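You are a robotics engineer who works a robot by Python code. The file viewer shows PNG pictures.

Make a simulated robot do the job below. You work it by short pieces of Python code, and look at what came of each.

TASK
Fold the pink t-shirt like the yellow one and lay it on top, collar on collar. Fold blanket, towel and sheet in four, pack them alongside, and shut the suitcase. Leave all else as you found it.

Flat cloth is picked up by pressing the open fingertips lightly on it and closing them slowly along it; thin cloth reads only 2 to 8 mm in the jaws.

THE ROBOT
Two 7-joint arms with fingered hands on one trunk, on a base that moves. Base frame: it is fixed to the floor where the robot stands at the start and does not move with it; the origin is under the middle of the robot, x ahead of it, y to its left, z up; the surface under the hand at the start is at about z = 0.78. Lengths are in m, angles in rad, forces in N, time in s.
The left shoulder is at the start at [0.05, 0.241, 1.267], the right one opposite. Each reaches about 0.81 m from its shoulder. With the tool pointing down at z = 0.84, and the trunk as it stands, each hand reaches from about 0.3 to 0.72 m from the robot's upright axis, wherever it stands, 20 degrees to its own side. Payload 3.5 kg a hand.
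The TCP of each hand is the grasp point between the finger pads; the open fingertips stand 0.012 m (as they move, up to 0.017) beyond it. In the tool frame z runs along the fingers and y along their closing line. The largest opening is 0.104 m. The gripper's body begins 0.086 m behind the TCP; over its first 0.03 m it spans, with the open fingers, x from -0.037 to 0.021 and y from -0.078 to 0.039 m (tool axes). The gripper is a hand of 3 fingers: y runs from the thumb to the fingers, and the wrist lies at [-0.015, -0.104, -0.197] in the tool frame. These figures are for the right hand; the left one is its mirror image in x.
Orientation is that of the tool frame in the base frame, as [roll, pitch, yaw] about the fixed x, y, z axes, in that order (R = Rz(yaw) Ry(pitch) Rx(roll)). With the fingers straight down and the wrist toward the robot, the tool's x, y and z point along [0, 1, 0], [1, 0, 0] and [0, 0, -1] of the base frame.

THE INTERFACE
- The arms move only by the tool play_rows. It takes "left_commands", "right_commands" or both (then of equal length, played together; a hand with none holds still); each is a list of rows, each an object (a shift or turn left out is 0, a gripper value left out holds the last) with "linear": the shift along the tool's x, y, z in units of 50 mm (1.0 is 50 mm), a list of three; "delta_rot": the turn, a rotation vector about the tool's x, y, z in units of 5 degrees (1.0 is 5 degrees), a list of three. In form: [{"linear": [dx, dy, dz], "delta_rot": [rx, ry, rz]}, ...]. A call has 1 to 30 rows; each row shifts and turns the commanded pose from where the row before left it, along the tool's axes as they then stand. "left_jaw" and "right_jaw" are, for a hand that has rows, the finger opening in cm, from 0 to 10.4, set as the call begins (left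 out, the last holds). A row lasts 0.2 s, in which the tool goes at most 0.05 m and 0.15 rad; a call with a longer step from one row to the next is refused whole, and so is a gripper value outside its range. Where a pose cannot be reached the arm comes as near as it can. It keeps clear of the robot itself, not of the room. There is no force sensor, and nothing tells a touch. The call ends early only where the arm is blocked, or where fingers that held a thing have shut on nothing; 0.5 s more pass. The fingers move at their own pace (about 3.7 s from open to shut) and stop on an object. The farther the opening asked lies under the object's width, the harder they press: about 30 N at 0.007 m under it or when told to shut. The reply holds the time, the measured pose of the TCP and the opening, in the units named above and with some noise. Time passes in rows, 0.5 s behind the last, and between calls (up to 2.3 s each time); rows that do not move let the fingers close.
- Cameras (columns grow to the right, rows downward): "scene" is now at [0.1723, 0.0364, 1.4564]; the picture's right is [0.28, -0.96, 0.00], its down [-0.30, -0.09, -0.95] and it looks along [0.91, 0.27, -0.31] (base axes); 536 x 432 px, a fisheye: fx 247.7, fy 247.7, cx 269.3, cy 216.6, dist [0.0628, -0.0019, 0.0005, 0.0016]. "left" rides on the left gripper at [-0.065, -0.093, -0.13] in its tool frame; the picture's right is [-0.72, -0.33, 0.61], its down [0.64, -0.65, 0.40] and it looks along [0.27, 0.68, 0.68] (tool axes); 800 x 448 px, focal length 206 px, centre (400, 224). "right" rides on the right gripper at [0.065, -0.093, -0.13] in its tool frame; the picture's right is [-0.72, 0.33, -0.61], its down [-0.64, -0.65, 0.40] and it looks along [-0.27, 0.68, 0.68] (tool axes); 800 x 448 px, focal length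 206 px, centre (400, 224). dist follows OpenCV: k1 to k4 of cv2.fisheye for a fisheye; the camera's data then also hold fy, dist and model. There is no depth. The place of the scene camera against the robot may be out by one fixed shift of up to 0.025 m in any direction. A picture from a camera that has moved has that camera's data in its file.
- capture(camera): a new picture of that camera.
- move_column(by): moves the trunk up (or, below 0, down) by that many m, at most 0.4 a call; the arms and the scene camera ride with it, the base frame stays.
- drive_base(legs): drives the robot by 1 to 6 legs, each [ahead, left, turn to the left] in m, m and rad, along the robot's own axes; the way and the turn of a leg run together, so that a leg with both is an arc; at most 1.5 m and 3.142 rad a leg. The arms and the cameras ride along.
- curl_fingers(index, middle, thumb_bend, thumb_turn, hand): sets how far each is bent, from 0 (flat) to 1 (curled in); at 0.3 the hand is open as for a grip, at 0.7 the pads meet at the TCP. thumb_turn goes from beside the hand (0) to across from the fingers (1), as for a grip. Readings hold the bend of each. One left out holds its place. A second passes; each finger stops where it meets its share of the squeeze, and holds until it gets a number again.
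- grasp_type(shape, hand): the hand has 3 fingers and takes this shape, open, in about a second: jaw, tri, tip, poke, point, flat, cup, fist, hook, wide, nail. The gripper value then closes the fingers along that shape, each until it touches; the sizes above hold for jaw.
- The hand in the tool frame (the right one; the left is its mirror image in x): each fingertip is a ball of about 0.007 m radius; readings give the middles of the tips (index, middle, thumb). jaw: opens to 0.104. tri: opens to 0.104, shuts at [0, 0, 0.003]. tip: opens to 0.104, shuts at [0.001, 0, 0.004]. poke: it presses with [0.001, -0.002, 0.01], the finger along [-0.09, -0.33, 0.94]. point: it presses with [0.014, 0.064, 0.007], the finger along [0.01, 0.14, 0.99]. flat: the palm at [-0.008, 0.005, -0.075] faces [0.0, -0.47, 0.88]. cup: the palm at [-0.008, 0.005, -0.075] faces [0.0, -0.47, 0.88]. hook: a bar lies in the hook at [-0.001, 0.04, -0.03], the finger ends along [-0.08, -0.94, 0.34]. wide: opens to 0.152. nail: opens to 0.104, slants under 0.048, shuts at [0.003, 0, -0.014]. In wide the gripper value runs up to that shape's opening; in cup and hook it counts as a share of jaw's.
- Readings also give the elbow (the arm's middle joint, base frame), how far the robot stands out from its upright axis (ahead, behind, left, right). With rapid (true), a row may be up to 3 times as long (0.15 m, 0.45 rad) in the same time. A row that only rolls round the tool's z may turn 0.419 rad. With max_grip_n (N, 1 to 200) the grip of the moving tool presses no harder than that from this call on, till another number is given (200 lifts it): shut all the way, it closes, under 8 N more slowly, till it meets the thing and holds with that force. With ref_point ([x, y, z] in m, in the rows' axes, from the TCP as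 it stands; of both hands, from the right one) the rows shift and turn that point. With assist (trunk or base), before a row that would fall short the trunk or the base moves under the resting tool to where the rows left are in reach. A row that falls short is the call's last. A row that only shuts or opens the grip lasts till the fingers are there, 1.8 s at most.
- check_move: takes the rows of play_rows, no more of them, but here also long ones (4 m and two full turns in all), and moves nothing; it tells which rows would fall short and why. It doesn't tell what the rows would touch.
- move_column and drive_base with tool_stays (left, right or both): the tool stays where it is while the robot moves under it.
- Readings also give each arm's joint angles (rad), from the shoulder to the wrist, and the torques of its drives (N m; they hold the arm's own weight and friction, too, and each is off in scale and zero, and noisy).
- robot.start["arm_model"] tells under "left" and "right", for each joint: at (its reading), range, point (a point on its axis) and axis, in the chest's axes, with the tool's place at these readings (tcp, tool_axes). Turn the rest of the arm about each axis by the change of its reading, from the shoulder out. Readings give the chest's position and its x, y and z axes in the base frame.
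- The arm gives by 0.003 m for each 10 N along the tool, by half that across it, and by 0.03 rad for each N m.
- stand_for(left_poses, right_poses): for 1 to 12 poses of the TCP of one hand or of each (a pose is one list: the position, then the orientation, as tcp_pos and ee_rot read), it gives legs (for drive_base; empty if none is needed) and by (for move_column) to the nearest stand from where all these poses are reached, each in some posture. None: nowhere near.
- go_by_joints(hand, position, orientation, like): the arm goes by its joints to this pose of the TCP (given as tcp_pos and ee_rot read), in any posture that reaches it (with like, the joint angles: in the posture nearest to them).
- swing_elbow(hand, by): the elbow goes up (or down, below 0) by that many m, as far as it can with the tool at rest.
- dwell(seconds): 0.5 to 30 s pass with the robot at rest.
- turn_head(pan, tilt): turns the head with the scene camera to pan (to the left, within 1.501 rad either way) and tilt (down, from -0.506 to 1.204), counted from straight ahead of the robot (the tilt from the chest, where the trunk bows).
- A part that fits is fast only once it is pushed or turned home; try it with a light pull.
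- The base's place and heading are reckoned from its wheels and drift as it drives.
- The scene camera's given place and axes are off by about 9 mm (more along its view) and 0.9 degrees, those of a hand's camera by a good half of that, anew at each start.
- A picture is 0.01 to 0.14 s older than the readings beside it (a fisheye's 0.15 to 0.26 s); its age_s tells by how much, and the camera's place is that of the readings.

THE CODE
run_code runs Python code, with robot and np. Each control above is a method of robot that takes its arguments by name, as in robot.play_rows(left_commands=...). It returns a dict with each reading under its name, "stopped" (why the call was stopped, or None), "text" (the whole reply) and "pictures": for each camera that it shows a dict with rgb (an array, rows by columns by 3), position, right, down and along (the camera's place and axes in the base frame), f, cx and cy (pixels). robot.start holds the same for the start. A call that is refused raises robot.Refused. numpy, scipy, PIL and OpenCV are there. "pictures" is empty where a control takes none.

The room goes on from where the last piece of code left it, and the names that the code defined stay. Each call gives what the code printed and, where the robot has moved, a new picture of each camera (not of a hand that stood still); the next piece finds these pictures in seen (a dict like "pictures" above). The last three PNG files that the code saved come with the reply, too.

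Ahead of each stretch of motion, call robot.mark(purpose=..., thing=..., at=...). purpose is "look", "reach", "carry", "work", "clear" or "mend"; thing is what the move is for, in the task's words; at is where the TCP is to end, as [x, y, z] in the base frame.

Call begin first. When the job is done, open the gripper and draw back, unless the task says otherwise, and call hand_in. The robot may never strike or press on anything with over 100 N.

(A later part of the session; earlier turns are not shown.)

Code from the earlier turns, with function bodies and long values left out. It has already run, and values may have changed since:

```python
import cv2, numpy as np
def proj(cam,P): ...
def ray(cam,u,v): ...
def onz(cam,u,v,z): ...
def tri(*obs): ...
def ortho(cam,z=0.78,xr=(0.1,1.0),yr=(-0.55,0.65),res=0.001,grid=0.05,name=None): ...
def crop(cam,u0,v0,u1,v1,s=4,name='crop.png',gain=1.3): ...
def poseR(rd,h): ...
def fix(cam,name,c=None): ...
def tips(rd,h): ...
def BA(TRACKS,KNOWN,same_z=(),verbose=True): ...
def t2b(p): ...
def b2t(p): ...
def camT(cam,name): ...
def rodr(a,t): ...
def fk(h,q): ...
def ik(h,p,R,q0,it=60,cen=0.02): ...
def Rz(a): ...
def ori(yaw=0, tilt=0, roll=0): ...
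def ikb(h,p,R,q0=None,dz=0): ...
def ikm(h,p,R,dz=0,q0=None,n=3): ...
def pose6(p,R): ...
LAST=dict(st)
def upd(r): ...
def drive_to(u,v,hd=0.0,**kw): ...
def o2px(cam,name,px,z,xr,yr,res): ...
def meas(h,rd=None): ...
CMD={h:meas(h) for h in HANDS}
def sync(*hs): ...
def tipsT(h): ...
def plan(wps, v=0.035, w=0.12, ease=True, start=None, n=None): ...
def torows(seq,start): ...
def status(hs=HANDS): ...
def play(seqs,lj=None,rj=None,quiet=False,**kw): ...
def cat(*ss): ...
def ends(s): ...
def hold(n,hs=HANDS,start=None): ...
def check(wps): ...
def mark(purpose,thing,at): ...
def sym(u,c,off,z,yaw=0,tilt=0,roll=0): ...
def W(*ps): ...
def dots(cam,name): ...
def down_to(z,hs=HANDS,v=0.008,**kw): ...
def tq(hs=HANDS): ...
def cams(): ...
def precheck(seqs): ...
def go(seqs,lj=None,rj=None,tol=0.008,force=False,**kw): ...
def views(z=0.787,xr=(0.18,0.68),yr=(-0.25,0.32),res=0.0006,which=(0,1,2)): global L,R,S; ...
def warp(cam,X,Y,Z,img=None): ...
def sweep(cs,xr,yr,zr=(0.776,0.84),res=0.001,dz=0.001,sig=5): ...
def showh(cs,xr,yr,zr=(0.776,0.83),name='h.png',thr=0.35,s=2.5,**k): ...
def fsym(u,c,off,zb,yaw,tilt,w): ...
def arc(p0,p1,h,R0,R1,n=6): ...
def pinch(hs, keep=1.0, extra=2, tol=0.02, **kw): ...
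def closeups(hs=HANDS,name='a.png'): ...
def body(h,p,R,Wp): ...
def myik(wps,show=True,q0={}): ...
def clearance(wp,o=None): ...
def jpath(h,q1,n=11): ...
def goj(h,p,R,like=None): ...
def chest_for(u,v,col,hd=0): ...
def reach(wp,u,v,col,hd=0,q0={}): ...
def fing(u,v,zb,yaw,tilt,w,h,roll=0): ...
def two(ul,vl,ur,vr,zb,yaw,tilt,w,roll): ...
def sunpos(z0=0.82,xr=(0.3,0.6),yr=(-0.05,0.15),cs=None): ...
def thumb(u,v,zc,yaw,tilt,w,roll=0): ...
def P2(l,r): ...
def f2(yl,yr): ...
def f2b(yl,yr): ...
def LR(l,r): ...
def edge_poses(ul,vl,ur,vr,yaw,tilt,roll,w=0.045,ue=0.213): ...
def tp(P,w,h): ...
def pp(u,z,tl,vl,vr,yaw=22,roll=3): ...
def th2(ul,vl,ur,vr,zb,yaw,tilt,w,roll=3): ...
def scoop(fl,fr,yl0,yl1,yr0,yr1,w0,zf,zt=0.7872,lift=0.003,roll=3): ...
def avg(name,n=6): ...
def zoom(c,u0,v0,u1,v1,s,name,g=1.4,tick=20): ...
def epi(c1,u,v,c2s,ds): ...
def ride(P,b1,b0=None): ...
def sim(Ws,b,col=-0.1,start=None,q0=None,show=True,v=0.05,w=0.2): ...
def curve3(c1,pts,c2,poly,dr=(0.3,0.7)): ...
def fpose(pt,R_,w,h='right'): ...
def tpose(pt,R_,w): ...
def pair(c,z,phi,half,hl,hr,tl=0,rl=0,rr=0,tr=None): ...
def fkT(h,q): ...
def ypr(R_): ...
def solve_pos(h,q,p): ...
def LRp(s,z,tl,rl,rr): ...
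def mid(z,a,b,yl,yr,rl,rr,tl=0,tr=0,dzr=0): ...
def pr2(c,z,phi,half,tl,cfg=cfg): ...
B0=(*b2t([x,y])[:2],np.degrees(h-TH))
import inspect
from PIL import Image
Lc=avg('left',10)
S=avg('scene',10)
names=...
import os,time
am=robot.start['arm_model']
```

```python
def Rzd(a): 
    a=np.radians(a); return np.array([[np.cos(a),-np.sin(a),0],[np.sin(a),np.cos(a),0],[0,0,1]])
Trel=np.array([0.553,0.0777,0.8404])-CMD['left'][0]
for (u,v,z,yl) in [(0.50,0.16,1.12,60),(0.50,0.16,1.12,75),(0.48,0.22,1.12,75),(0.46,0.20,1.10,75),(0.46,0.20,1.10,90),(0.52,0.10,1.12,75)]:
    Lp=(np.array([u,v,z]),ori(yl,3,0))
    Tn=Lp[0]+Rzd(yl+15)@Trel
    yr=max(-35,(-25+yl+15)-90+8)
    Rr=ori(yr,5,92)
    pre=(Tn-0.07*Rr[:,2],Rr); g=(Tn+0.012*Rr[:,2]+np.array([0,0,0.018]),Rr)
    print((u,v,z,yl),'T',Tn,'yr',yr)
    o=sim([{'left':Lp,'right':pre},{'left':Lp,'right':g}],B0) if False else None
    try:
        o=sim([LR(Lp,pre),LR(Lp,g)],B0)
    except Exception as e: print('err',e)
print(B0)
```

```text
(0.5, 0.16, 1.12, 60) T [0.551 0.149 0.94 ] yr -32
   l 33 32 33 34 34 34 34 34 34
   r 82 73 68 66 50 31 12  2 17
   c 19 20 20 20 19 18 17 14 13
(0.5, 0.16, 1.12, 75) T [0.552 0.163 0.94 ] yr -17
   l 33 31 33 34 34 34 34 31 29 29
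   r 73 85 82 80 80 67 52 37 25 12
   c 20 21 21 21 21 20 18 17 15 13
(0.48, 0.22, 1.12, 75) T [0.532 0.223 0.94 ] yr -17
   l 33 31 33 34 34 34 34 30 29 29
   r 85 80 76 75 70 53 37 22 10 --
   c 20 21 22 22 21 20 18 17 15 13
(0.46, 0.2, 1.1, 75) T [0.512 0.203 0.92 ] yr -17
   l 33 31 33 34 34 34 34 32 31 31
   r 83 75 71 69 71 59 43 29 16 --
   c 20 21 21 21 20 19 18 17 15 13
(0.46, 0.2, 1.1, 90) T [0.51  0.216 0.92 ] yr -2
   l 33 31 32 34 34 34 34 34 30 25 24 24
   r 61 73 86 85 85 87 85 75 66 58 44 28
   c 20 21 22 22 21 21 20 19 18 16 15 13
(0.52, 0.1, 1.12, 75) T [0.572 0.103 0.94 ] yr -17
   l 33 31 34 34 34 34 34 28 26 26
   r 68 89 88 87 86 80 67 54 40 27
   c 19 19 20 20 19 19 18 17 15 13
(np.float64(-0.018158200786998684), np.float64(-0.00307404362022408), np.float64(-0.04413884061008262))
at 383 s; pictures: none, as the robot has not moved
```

```python
for (u,v,z,yl) in [(0.46,0.10,1.12,60),(0.46,0.10,1.12,75),(0.44,0.06,1.12,75),(0.48,0.04,1.12,75),(0.42,0.10,1.12,85),(0.46,0.06,1.14,85)]:
    Lp=(np.array([u,v,z]),ori(yl,3,0))
    Tn=Lp[0]+Rzd(yl+15)@Trel
    yr=max(-35,(-25+yl+15)-90+8)
    Rr=ori(yr,5,92)
    pre=(Tn-0.07*Rr[:,2],Rr); g=(Tn+0.012*Rr[:,2]+np.array([0,0,0.018]),Rr)
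    print((u,v,z,yl),'T',Tn,'yr',yr)
    o=sim([LR(Lp,pre),LR(Lp,g)],B0)
    print(type(o), (o if not isinstance(o,dict) else {k:np.round(np.array(x)[-1] if np.ndim(x)>1 else x,2) for k,x in o.items()}) if not isinstance(o,tuple) else [type(x) for x in o])
```

```text
(0.46, 0.1, 1.12, 60) T [0.511 0.089 0.94 ] yr -32
   l 33 32 34 34 34 34 34 34 34
   r 75 63 55 51 50 45 27 19 17
   c 19 19 20 19 19 18 16 15 13
<class 'tuple'> [<class 'dict'>, <class 'dict'>, <class 'list'>]
(0.46, 0.1, 1.12, 75) T [0.512 0.103 0.94 ] yr -17
   l 33 32 34 34 34 34 34 32 30 31
   r 83 75 69 65 63 63 64 55 42 28
   c 19 19 20 20 19 19 18 17 15 13
<class 'tuple'> [<class 'dict'>, <class 'dict'>, <class 'list'>]
(0.44, 0.06, 1.12, 75) T [0.492 0.063 0.94 ] yr -17
   l 33 32 34 34 34 34 33 29 28 28
   r 80 70 64 59 56 55 55 56 55 36
   c 18 18 19 19 18 18 17 16 15 13
<class 'tuple'> [<class 'dict'>, <class 'dict'>, <class 'list'>]
(0.48, 0.04, 1.12, 75) T [0.532 0.043 0.94 ] yr -17
   l 33 32 34 34 34 34 30 21 20 19
   r 76 80 75 72 70 68 68 68 60 40
   c 18 18 18 18 18 18 17 16 15 13
<class 'tuple'> [<class 'dict'>, <class 'dict'>, <class 'list'>]
(0.42, 0.1, 1.12, 85) T [0.471 0.112 0.94 ] yr -7
   l 33 32 34 34 34 34 32 30 27 26 26
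   r 71 77 71 66 63 62 61 62 65 59 38
   c 19 19 20 20 20 19 19 18 16 15 13
<class 'tuple'> [<class 'dict'>, <class 'dict'>, <class 'list'>]
(0.46, 0.06, 1.14, 85) T [0.511 0.072 0.96 ] yr -7
   l 33 32 34 34 34 34 33 27 18 16 16
   r 65 80 78 75 73 71 70 69 69 71 68
   c 18 19 19 19 19 19 18 18 16 15 13
<class 'tuple'> [<class 'dict'>, <class 'dict'>, <class 'list'>]
at 383 s; pictures: none, as the robot has not moved
```

```python
Lp=(np.array([0.46,0.085,1.11]),ori(75,3,0))
Tn=Lp[0]+Rzd(90)@Trel
Rr=ori(-15,5,85)
pre=(Tn-0.11*Rr[:,2]+np.array([0,0,0.01]),ori(-10,5,75)); g=(Tn+0.012*Rr[:,2]+np.array([0,0,0.018]),Rr)
print(Tn,pre[0])
o=sim([LR(Lp,pre)],B0)
print(o[0].keys(), o[1].keys())
for d in o[:2]:
    for k,x in d.items():
        try: print(k,np.round(np.array(x),2))
        except Exception as e: print(k,type(x),len(x))
```

```text
[0.512 0.088 0.93 ] [ 0.483 -0.018  0.95 ]
   l 33 31 33 34 34 34 34 34 31
   r 71 80 74 68 63 58 53 48 44
   c 18 17 17 16 16 16 16 16 16
dict_keys(['left', 'right']) dict_keys(['left', 'right'])
left <class 'list'> 9
right <class 'list'> 9
left <class 'list'> 9
right <class 'list'> 9
at 383 s; pictures: none, as the robot has not moved
```

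```python
for k in ('left','right'):
    print(k, o[1][k][-1] if True else '', o[0][k][-1])
mark('reach','sheet corner',Tn)
# raise first a little so that the hem does not drag, then turn
Lm=(np.array([0.52,0.12,1.07]),ori(8,12,0))
Rm=(np.array([0.535,-0.07,0.925]),ori(3,5,64))
pre=(np.array([0.485,-0.04,0.945]),ori(-8,5,75))
seq=plan([LR(Lm,Rm),LR(Lp,pre)],v=0.03,w=0.11)
print(len(seq['left']))
go(cat(seq,hold(3,start=ends(seq))))
status()
S=avg('scene',8); Lc=avg('left',6); Rc=avg('right',6)
print(LAST['right_joint angles'],LAST['left_joint angles'])
```

```text
left (array([0.46 , 0.085, 1.11 ]), array([[-0.966,  0.258,  0.014],
       [ 0.259,  0.965,  0.051],
       [ 0.   ,  0.052, -0.999]])) (array([ 2.608, -0.056, -2.235,  1.511,  2.111, -1.689,  2.4  ]), np.float64(8.252646308323995e-06), np.float64(0.3185172630112316), array([[ 0.058,  0.17 ,  1.165],
       [ 0.058,  0.237,  1.165],
       [ 0.116,  0.232,  1.235],
       [ 0.264,  0.198,  1.385],
       [ 0.324,  0.127,  1.374],
       [ 0.416, -0.022,  1.302],
       [ 0.425,  0.012,  1.259]]))
right (array([ 0.483, -0.018,  0.95 ]), array([[-0.038,  0.981,  0.19 ],
       [ 0.27 , -0.173,  0.947],
       [ 0.962,  0.087, -0.258]])) (array([ 0.417,  0.525, -0.65 ,  2.07 ,  0.377, -0.493,  1.561]), np.float64(7.542602009240016e-08), np.float64(0.44343727387782694), array([[ 0.058, -0.177,  1.165],
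       [ 0.058, -0.244,  1.165],
       [ 0.078, -0.289,  1.089],
       [ 0.149, -0.38 ,  0.91 ],
       [ 0.223, -0.323,  0.916],
       [ 0.344, -0.191,  0.977],
       [ 0.385, -0.155,  0.969]]))
Traceback (most recent call last):
  File "code192", line 9, in <module>
    seq=plan([LR(Lm,Rm),LR(Lp,pre)],v=0.03,w=0.11)
  File "code12", line 13, in plan
    full={h:[(start or CMD)[h]]+[(np.array(p,float),R) for p,R in l] for h,l in wps.items()}
                                                                                ^^^^^^^^^
AttributeError: 'list' object has no attribute 'items'
at 383 s; pictures: none, as the robot has not moved
```

```python
seq=plan(W(LR(Lm,Rm),LR(Lp,pre)),v=0.03,w=0.11)
print(len(seq['left']))
go(cat(seq,hold(2,start=ends(seq))))
status()
S=avg('scene',8); Lc=avg('left',6); Rc=avg('right',6)
print(LAST['right_joint angles'],LAST['left_joint angles'])
```

```text
17
t 386.6 rows 19
  left p [0.461 0.085 1.11 ] err mm [0.5 0.2 0.4] rot err deg [-0.1 -0.1 -0.1] w 0.0 tips z [1.107 1.106 1.105] bend [0.67, 0.71, 0.7, 1.0]
  right p [ 0.485 -0.041  0.945] err mm [-0.4 -0.5  0.4] rot err deg [-0.2  0.1  0. ] w 0.0389 tips z [0.953 0.935 0.943] bend [0.54, 0.55, 0.54, 1.0]
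  left p [0.461 0.085 1.11 ] err mm [0.5 0.2 0.4] rot err deg [-0.1 -0.1 -0.1] w 0.0 tips z [1.107 1.106 1.105] bend [0.67, 0.71, 0.7, 1.0]
  right p [ 0.485 -0.041  0.945] err mm [-0.4 -0.5  0.4] rot err deg [-0.2  0.1  0. ] w 0.0389 tips z [0.953 0.935 0.943] bend [0.54, 0.55, 0.54, 1.0]
[0.468, 0.654, -0.7, 2.037, 0.48, -0.384, 1.573] [2.325, 0.089, -1.869, 1.506, 1.801, -1.998, 2.529]
at 389 s; pictures: scene, right, left
```

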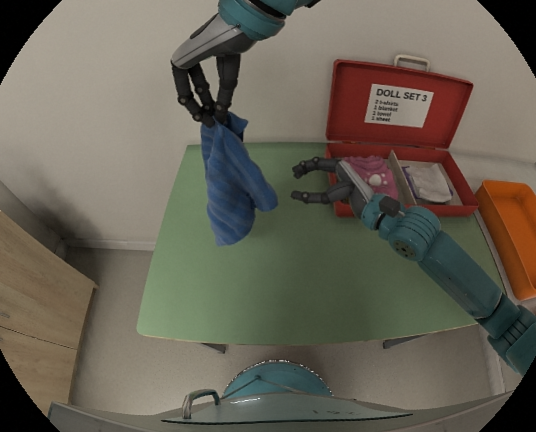

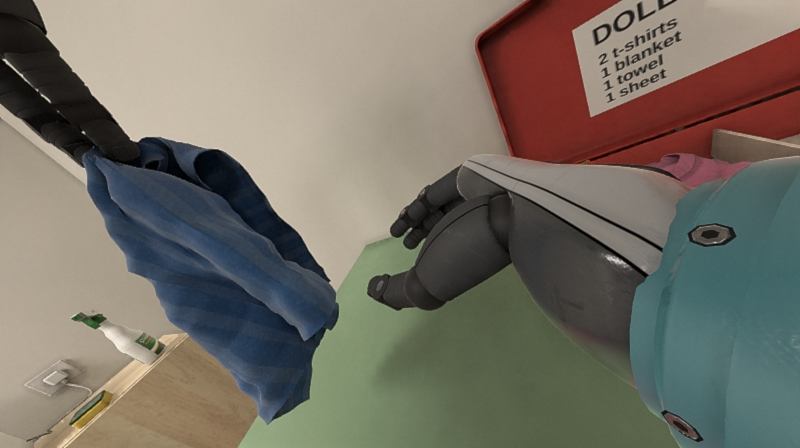

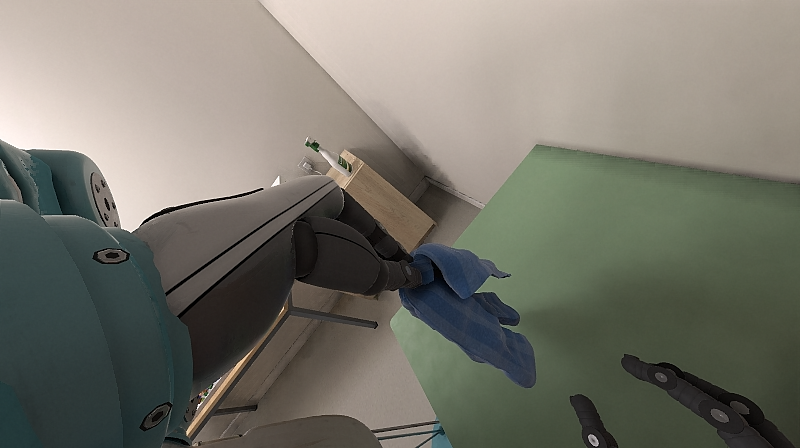

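```python
zoom(S,185,100,300,255,7,'s.png',1.9,10)
zoom(Lc,390,230,550,395,6,'l.png',2.3,20)
zoom(Rc,75,125,355,430,3.6,'r.png',2.4,20)
```

```text
at 389 s; pictures: s.png, l.png, r.png
```

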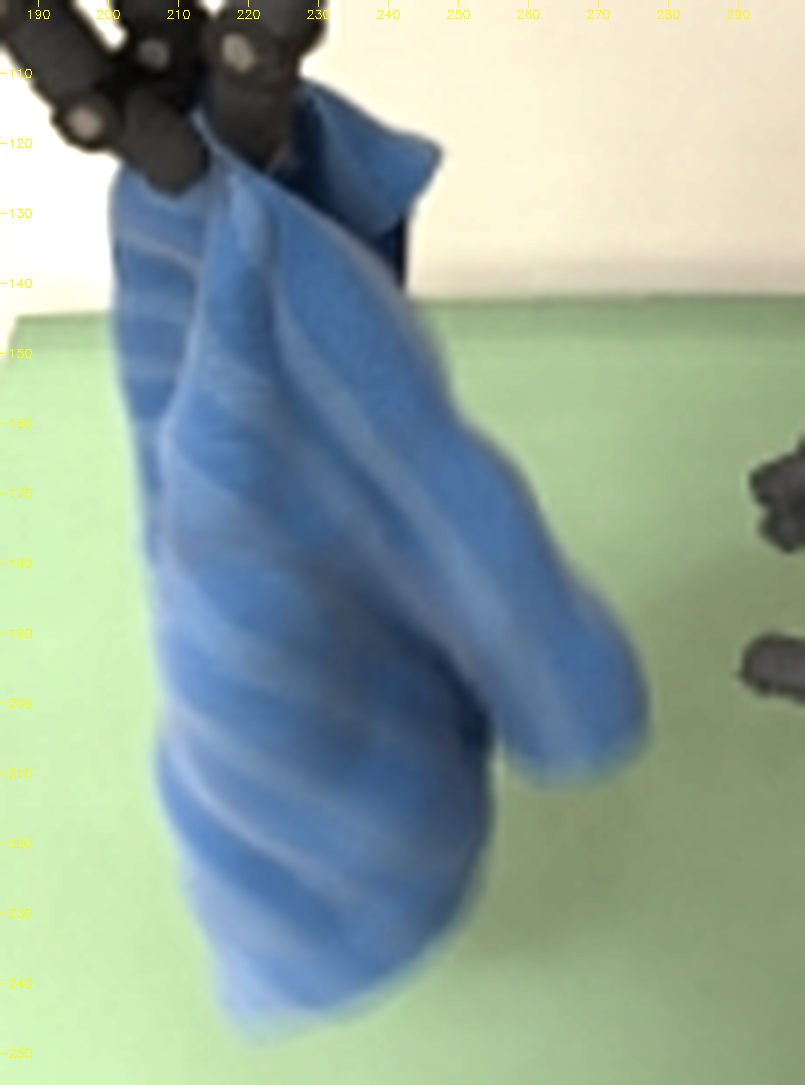

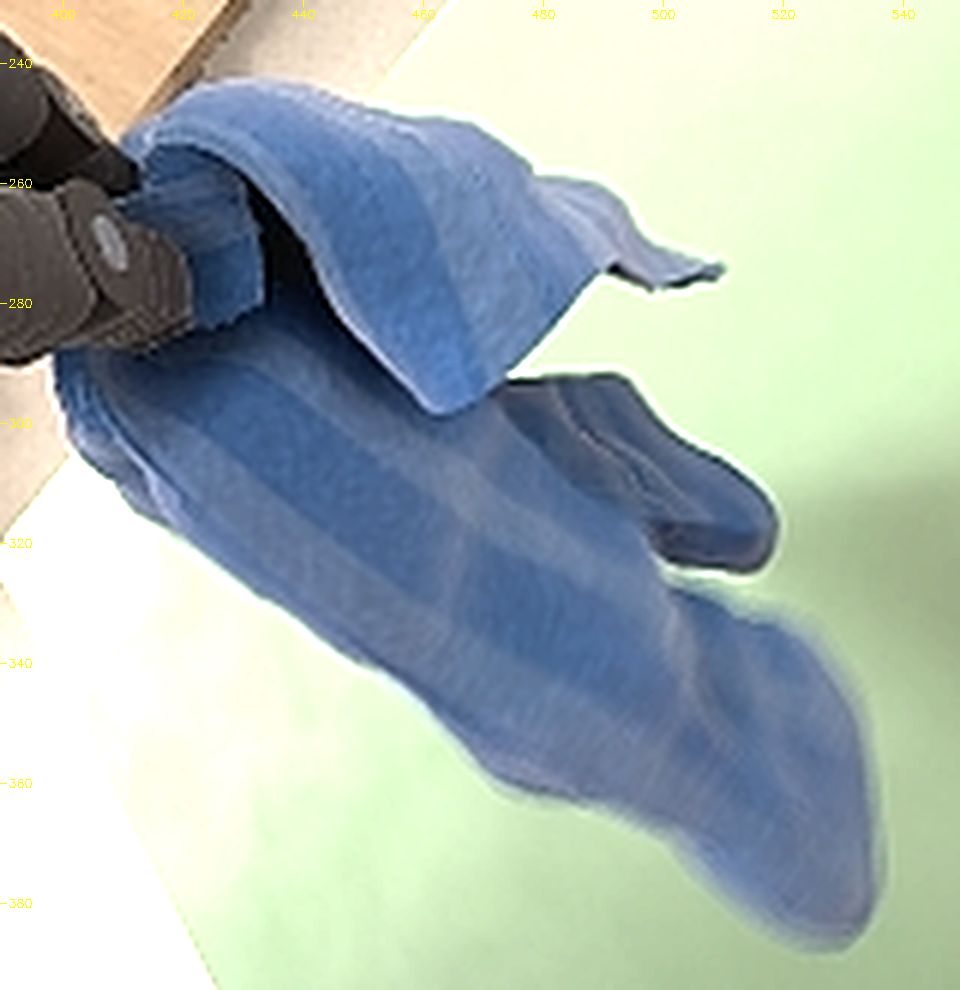

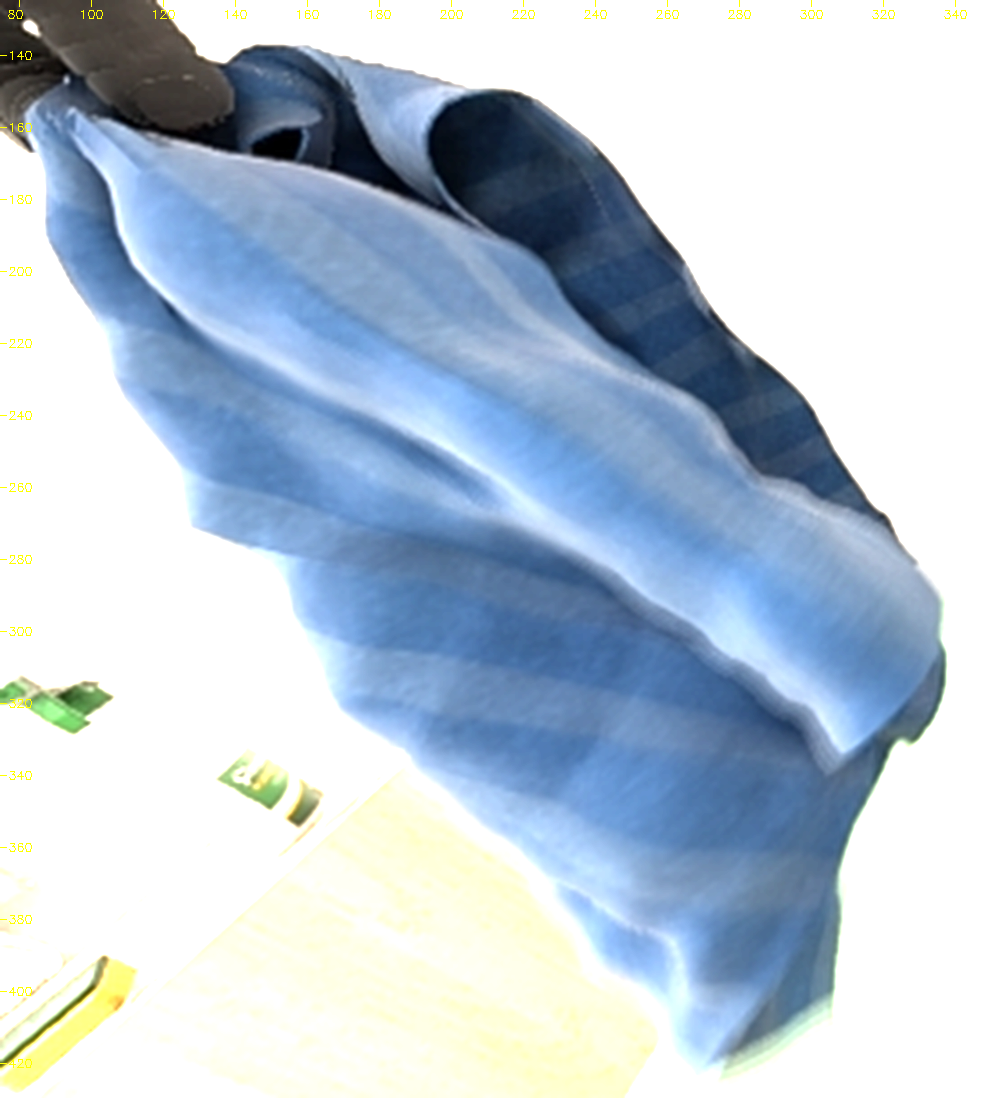

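```python
S=avg('scene',8); Lc=avg('left',6); Rc=avg('right',6)
zoom(S,185,100,300,255,7,'s.png',1.7,10)
zoom(Lc,390,230,550,395,6,'l.png',1.8,20)
zoom(Rc,75,125,355,430,3.6,'r.png',1.9,20)
```

```text
at 389 s; pictures: s.png, l.png, r.png
```

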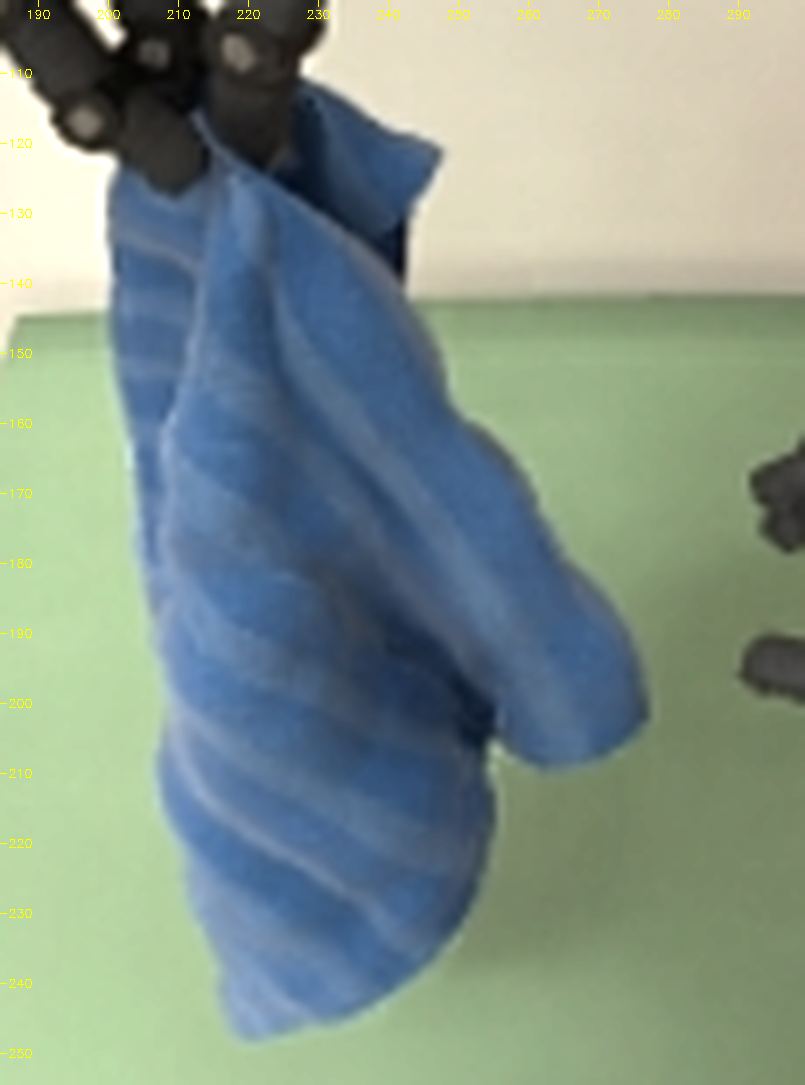

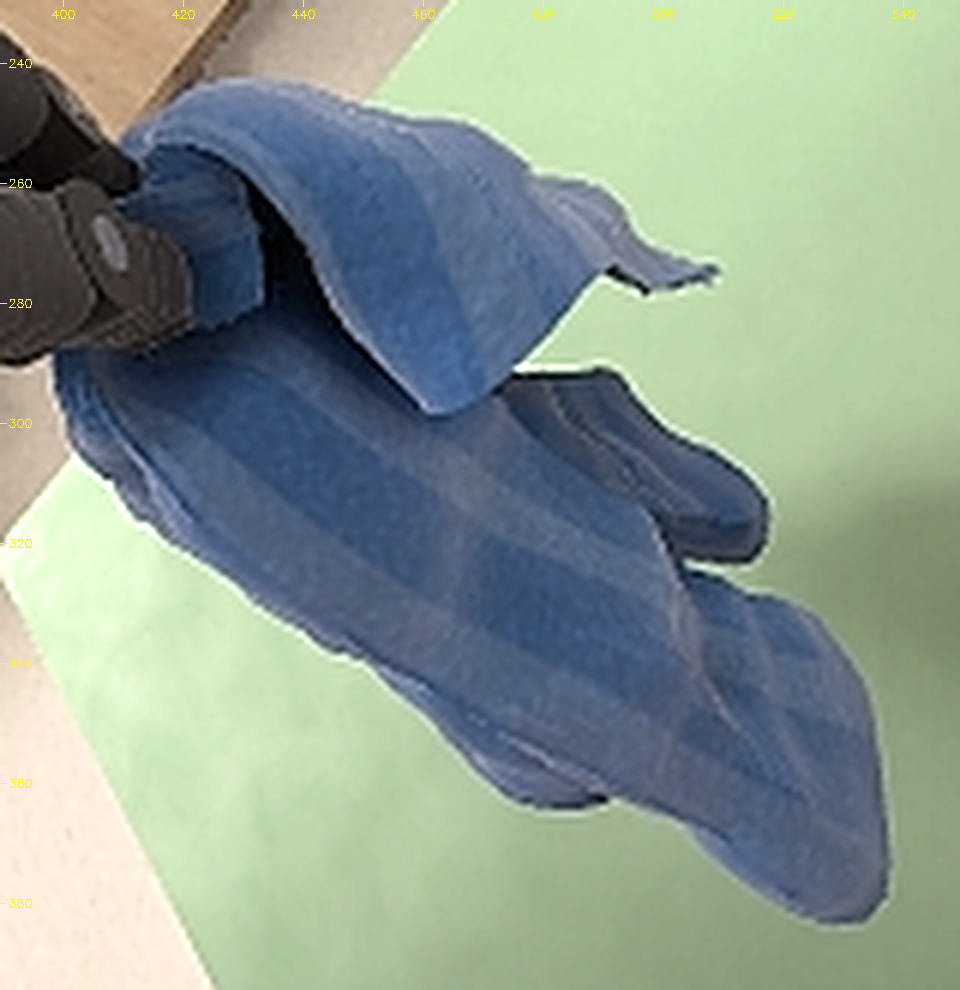

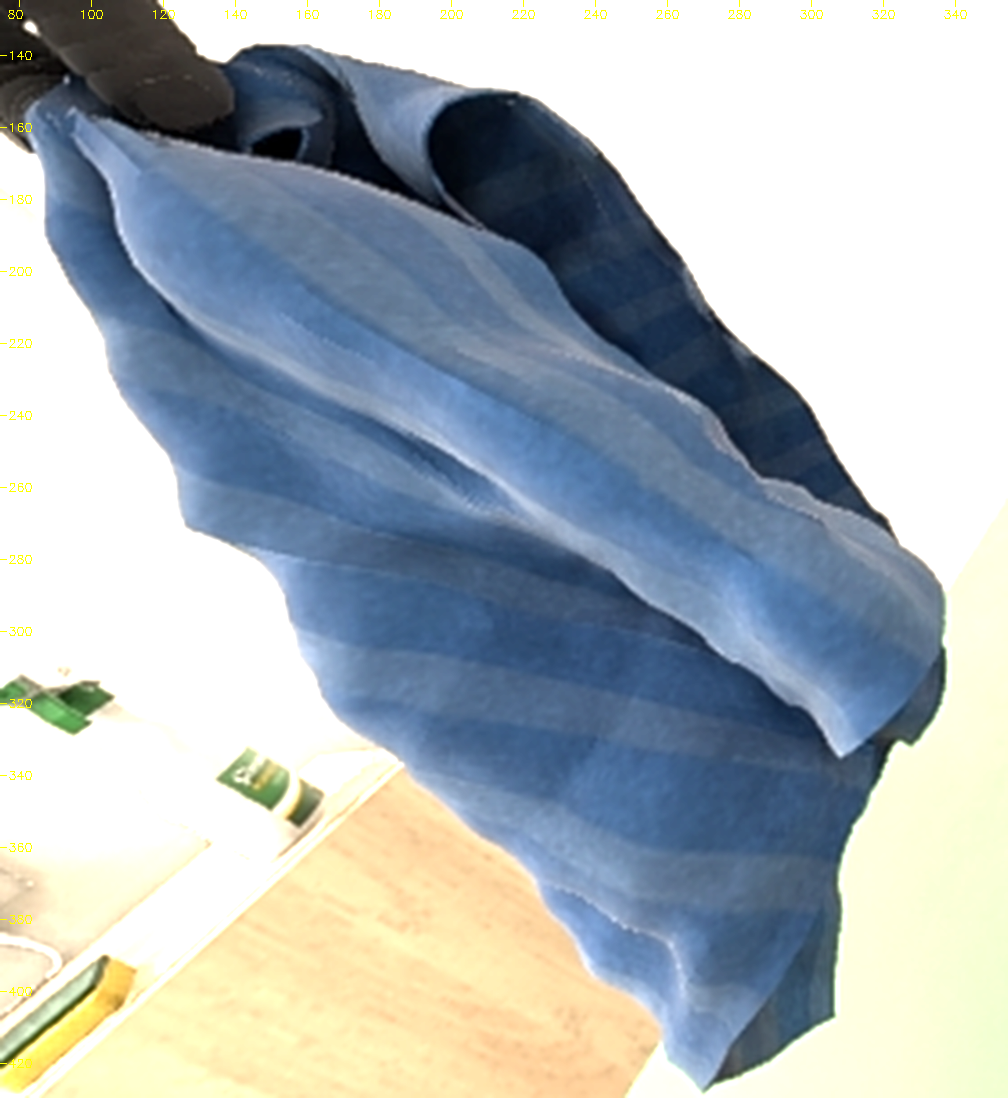

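```python
print('N',tri((Lc,462,298.5),(S,238,133)), proj(Rc,tri((Lc,462,298.5),(S,238,133))[0]))
print('M',tri((Rc,308,335),(S,256,205)), proj(Lc,tri((Rc,308,335),(S,256,205))[0]))
print('lobe',tri((Rc,336,289),(S,277,199),(Lc,537,372)))
print('bottom',tri((Rc,271,428),(S,220,249)), proj(Lc,tri((Rc,271,428),(S,220,249))[0]))
print('T epi'); epi(Lc,509,274.5,[Rc,S],[0.26,0.28,0.30,0.31,0.32,0.33,0.34,0.36])
print('hem curve')
r=curve3(Rc,[(200,154),(215,150),(230,158),(245,172),(265,200),(283,222),(300,240),(310,257),(322,273)],Lc,[(462,298.5),(472,294),(482,284),(490,275),(497,279),(503,277),(509,274.5)],dr=(0.15,0.4))
print('Q epi'); epi(Rc,307,407,[Lc,S],[0.24,0.26,0.28,0.30,0.32,0.34])
print('lobe2 epi'); epi(Lc,516,316,[Rc,S],[0.28,0.30,0.32,0.34,0.36,0.38])
print(Lc['position'],Rc['position'])
```

```text
N (array([0.468, 0.055, 1.068]), [0.0034, 0.0034]) [200.308 179.195]
M (array([0.434, 0.038, 0.932]), [0.0039, 0.0039]) [501.315 350.603]
lobe (array([0.448, 0.001, 0.948]), [0.0059, 0.0065, 0.001])
bottom (array([0.383, 0.111, 0.869]), [0.0005, 0.0005]) [457.4   335.704]
T epi
   0.26 [0.511 0.064 0.993] [array([299.6, 228.5]), array([241.4, 153.8])]
   0.28 [0.512 0.072 0.974] [array([307.8, 242.7]), array([238.7, 161.1])]
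   0.3 [0.513 0.079 0.955] [array([315.3, 255.6]), array([236.2, 168. ])]
   0.31 [0.513 0.082 0.946] [array([318.8, 261.6]), array([235.1, 171.3])]
   0.32 [0.514 0.086 0.936] [array([322.1, 267.3]), array([233.9, 174.5])]
   0.33 [0.514 0.089 0.927] [array([325.3, 272.8]), array([232.8, 177.6])]
   0.34 [0.515 0.093 0.918] [array([328.3, 278. ]), array([231.7, 180.6])]
   0.36 [0.516 0.1   0.899] [array([334. , 287.9]), array([229.7, 186.3])]
hem curve
(200, 154) [0.475 0.044 1.08 ] 0.1 [468. 296.]
(215, 150) [0.484 0.042 1.08 ] 0.0 [478. 288.]
(230, 158) [0.491 0.045 1.072] 0.2 [485. 281.]
(245, 172) [0.497 0.05  1.06 ] 0.2 [489. 276.]
(265, 200) [0.498 0.057 1.033] 0.1 [494. 277.]
(283, 222) [0.501 0.063 1.008] 0.1 [499. 278.]
(300, 240) [0.506 0.071 0.982] 0.1 [504. 276.]
(310, 257) [0.507 0.08  0.958] 0.1 [505. 276.]
(322, 273) [0.511 0.09  0.93 ] 0.1 [507. 276.]
Q epi
   0.24 [0.399 0.06  0.882] [array([484.4, 356.4]), array([245.9, 238.1])]
   0.26 [0.402 0.075 0.87 ] [array([480.4, 345.9]), array([238.6, 240. ])]
   0.28 [0.404 0.091 0.858] [array([476.8, 336.6]), array([231.6, 241.8])]
   0.3 [0.407 0.107 0.846] [array([473.7, 328.3]), array([225. , 243.6])]
   0.32 [0.41  0.123 0.834] [array([470.8, 320.8]), array([218.8, 245.2])]
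   0.34 [0.412 0.139 0.822] [array([468.3, 314.1]), array([212.8, 246.8])]
lobe2 epi
   0.28 [0.48  0.042 0.965] [array([312.6, 263.3]), array([254.1, 176.4])]
   0.3 [0.478 0.047 0.945] [array([321.6, 279.2]), array([252.1, 184.2])]
   0.32 [0.477 0.052 0.926] [array([329.9, 293.7]), array([250.2, 191.5])]
   0.34 [0.476 0.057 0.907] [array([337.6, 307.1]), array([248.5, 198.4])]
   0.36 [0.474 0.062 0.887] [array([344.6, 319.5]), array([246.9, 204.9])]
   0.38 [0.473 0.067 0.868] [array([351.2, 331. ]), array([245.4, 211. ])]
[ 0.498 -0.028  1.235] [ 0.368 -0.13   1.026]
at 389 s; pictures: none, as the robot has not moved
```

```python
Rg=ori(14,0,96)
T0=np.array([0.514,0.093,0.918])
gp=T0+np.array([0.001,0.012,0.018])
pre=(gp-0.075*Rg[:,2]+np.array([0.0,0,0.004]),Rg)
print(pre[0],tp(pre,0.032,'right'))
o=sim([LR(CMD['left'],pre),LR(CMD['left'],(gp,Rg))],B0)
print(o[0]['right'][-1][0],o[0]['right'][-1][3])
```

```text
[0.533 0.033 0.932] [array([0.555, 0.041, 0.939]), array([0.554, 0.043, 0.922]), array([0.509, 0.03 , 0.932])]
   l 31 31 31 31 31
   r 71 95 80 81 73
   c 18 18 17 16 14
[ 1.215  0.334 -1.682  1.276  0.912  0.488  1.862] [[ 0.058 -0.177  1.165]
 [ 0.058 -0.244  1.165]
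 [ 0.132 -0.273  1.123]
 [ 0.312 -0.316  1.017]
 [ 0.374 -0.261  0.973]
 [ 0.461 -0.109  0.9  ]
 [ 0.482 -0.059  0.905]]
at 389 s; pictures: none, as the robot has not moved
```

```python
mark('reach','sheet corner',gp)
via=(np.array([0.528,-0.02,0.942]),ori(8,2,83))
pre=(np.array([0.534,0.038,0.934]),ori(14,0,89))
seq=plan({'right':[via,pre]},v=0.028,w=0.11)
go(seq,rj=3.3)
status()
S=avg('scene',6); Lc=avg('left',6); Rc=avg('right',6)
zoom(S,185,100,320,255,6,'s.png',1.7,10)
zoom(Lc,400,220,600,395,5,'l.png',1.8,20)
zoom(Rc,200,120,440,400,4,'r.png',2.0,20)
print(LAST['right_joint angles'])
```

```text
t 391.4 rows 8
  right p [0.533 0.038 0.935] err mm [-0.5 -0.3  0.6] rot err deg [0.1 0.2 0. ] w 0.0342 tips z [0.94  0.924 0.934] bend [0.58, 0.58, 0.56, 1.0]
  left p [0.461 0.085 1.111] err mm [0.5 0.2 0.5] rot err deg [-0.  -0.1 -0.1] w 0.0 tips z [1.107 1.106 1.105] bend [0.67, 0.71, 0.7, 1.0]
  right p [0.533 0.038 0.935] err mm [-0.5 -0.3  0.6] rot err deg [0.1 0.2 0. ] w 0.0342 tips z [0.94  0.924 0.934] bend [0.58, 0.58, 0.56, 1.0]
[1.335, 0.489, -1.789, 1.321, 0.798, 0.504, 2.012]
at 391 s; pictures: scene, right, s.png, l.png, r.png
```

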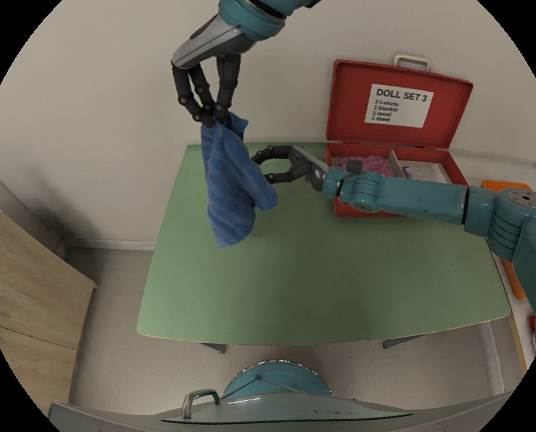

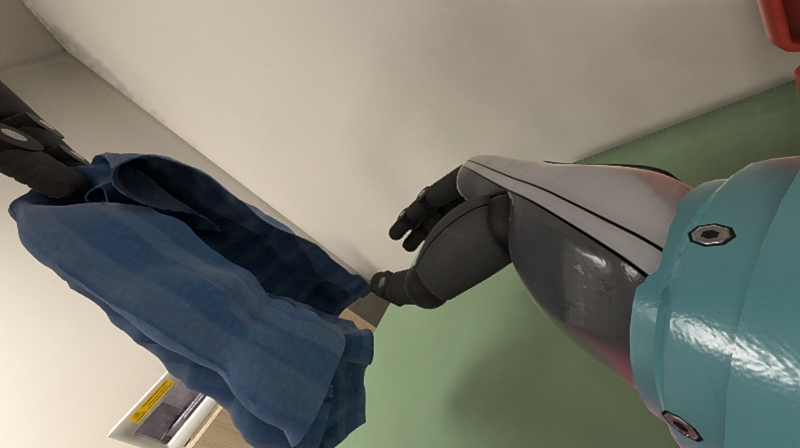

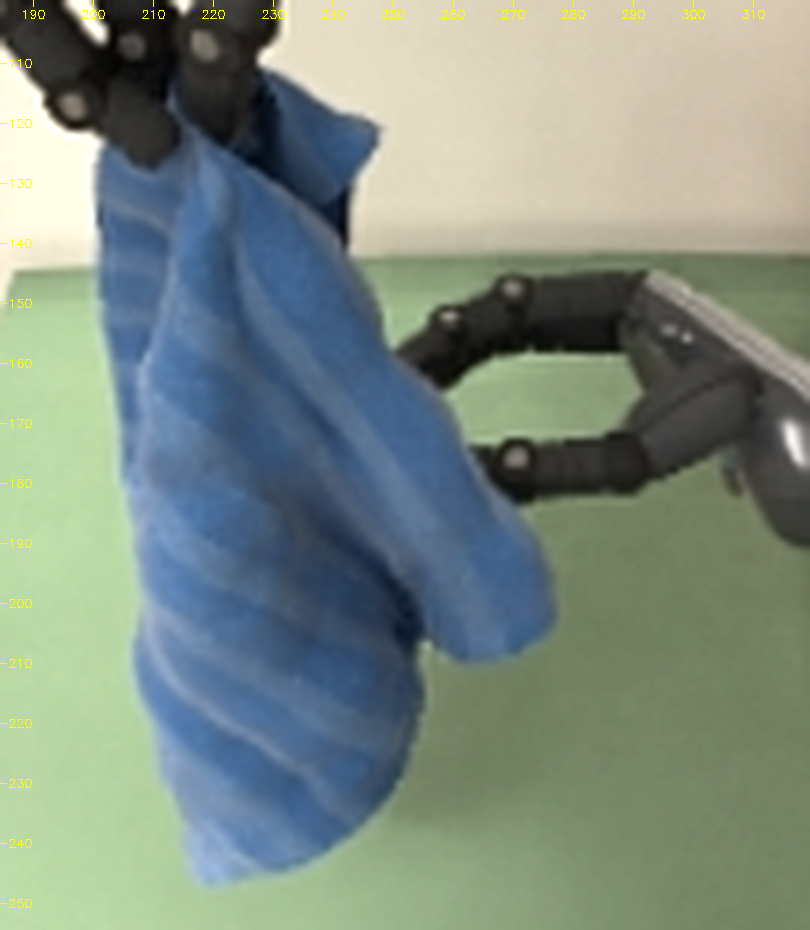

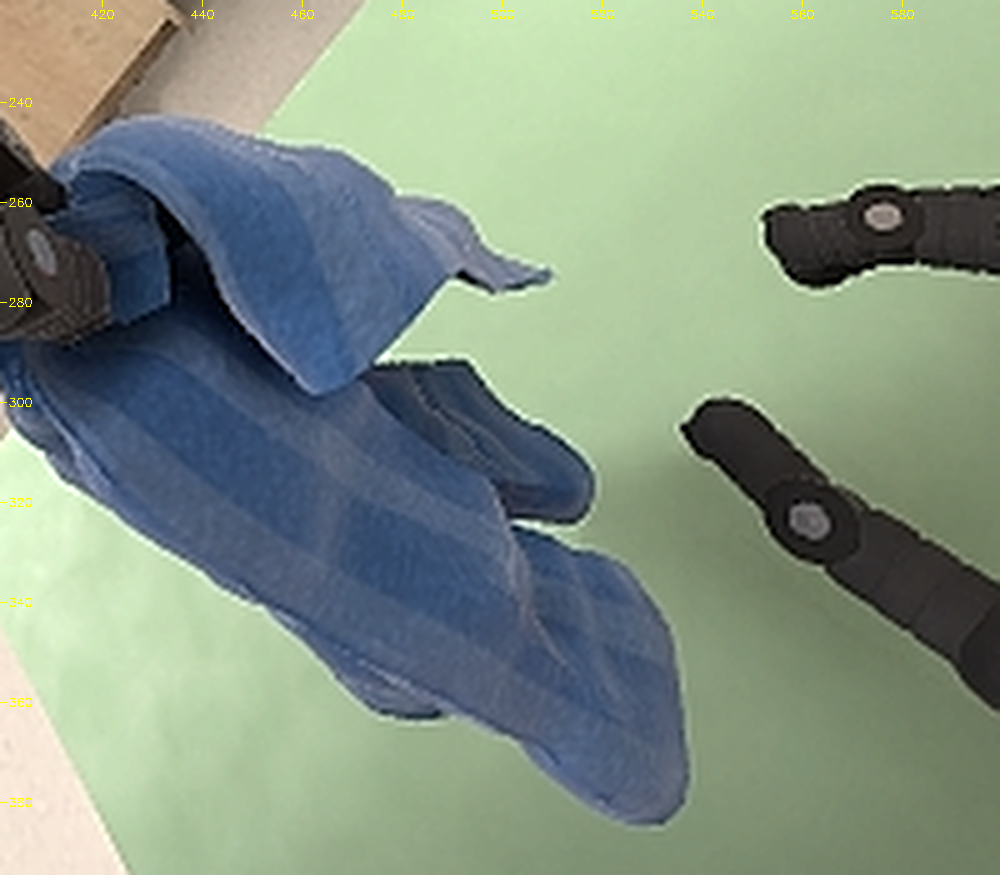

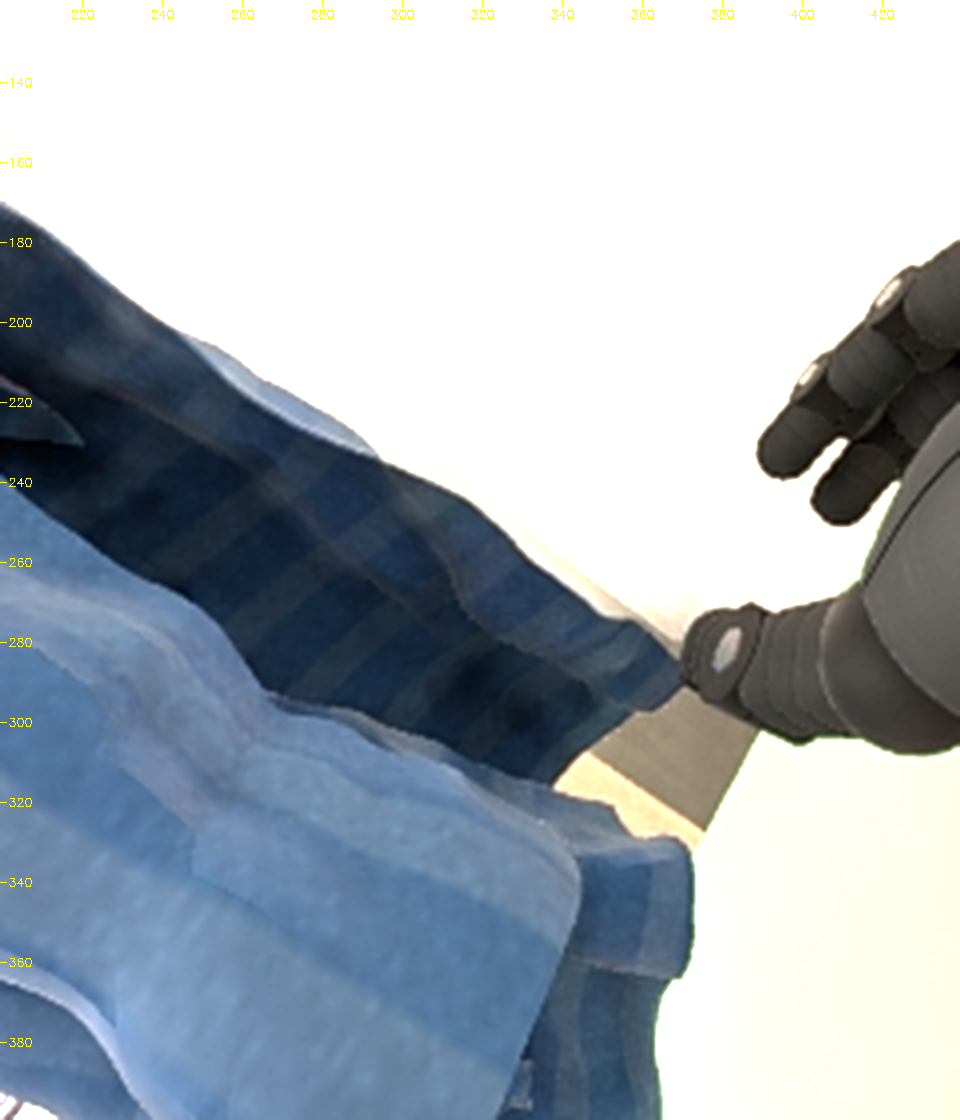

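```python
for px in [(371,288),(373,288),(375,288)]:
    print(px,tri((Lc,509.6,274.4),(Rc,*px)))
r=curve3(Rc,[(366,282),(356,274),(346,272),(330,257),(315,244),(295,234)],Lc,[(490,275),(497,278),(503,277),(509.6,274.4)],dr=(0.12,0.3))
r=curve3(Rc,[(367,293),(362,297),(356,298),(345,306),(337,316)],Lc,[(509.6,274.4),(503,273),(497,271),(491,262),(487,259.5),(480,259)],dr=(0.12,0.35))
print(tipsT('right'))
for p in tipsT('right'): print(proj(Lc,p),proj(Rc,p))
print('lobe2',tri((Lc,517,318),(Rc,372,345)))
```

```text
(371, 288) (array([0.514, 0.093, 0.916]), [0.0012, 0.0012])
(373, 288) (array([0.515, 0.094, 0.914]), [0.0006, 0.0006])
(375, 288) (array([0.516, 0.095, 0.912]), [0.0, 0.0])
(366, 282) [0.514 0.09  0.925] 0.2 [509. 275.]
(356, 274) [0.513 0.085 0.94 ] 0.1 [509. 275.]
(346, 272) [0.509 0.083 0.949] 0.1 [505. 276.]
(330, 257) [0.509 0.074 0.97 ] 0.2 [507. 276.]
(315, 244) [0.509 0.068 0.986] 0.1 [507. 276.]
(295, 234) [0.505 0.063 1.002] 0.1 [504. 277.]
(367, 293) [0.51  0.109 0.91 ] 0.0 [499. 272.]
(362, 297) [0.51  0.15  0.897] 0.1 [481. 259.]
(356, 298) [0.505 0.149 0.904] 2.2 [478. 261.]
(345, 306) [0.49  0.147 0.911] 10.8 [472. 267.]
(337, 316) [0.477 0.147 0.912] 18.8 [467. 272.]
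[[0.555 0.047 0.94 ]
 [0.556 0.048 0.924]
 [0.509 0.035 0.934]]
[559.997 267.094] [397.928 232.445]
[561.92  270.373] [410.577 243.047]
[545.367 305.862] [382.234 281.723]
lobe2 (array([0.473, 0.055, 0.906]), [0.0015, 0.0015])
at 391 s; pictures: none, as the robot has not moved
```

```python
gp=(np.array([0.5115,0.104,0.934]),ori(11,0,95))
mark('reach','sheet corner',gp[0])
via=(np.array([0.519,0.07,0.933]),ori(13,0,93))
go(plan({'right':[via,gp]},v=0.018,w=0.1))
Lc=avg('left',3); Rc=avg('right',3)
zoom(Lc,400,220,600,395,5,'l.png',1.8,20)
zoom(Rc,280,180,460,340,6,'r.png',2.0,20)
```

```text
t 393.2 rows 7
  right p [0.511 0.104 0.934] err mm [-0.7 -0.2  0.3] rot err deg [-0.2 -0.   0. ] w 0.0342 tips z [0.94  0.924 0.934] bend [0.58, 0.57, 0.56, 1.0]
at 393 s; pictures: scene, right, l.png, r.png
```

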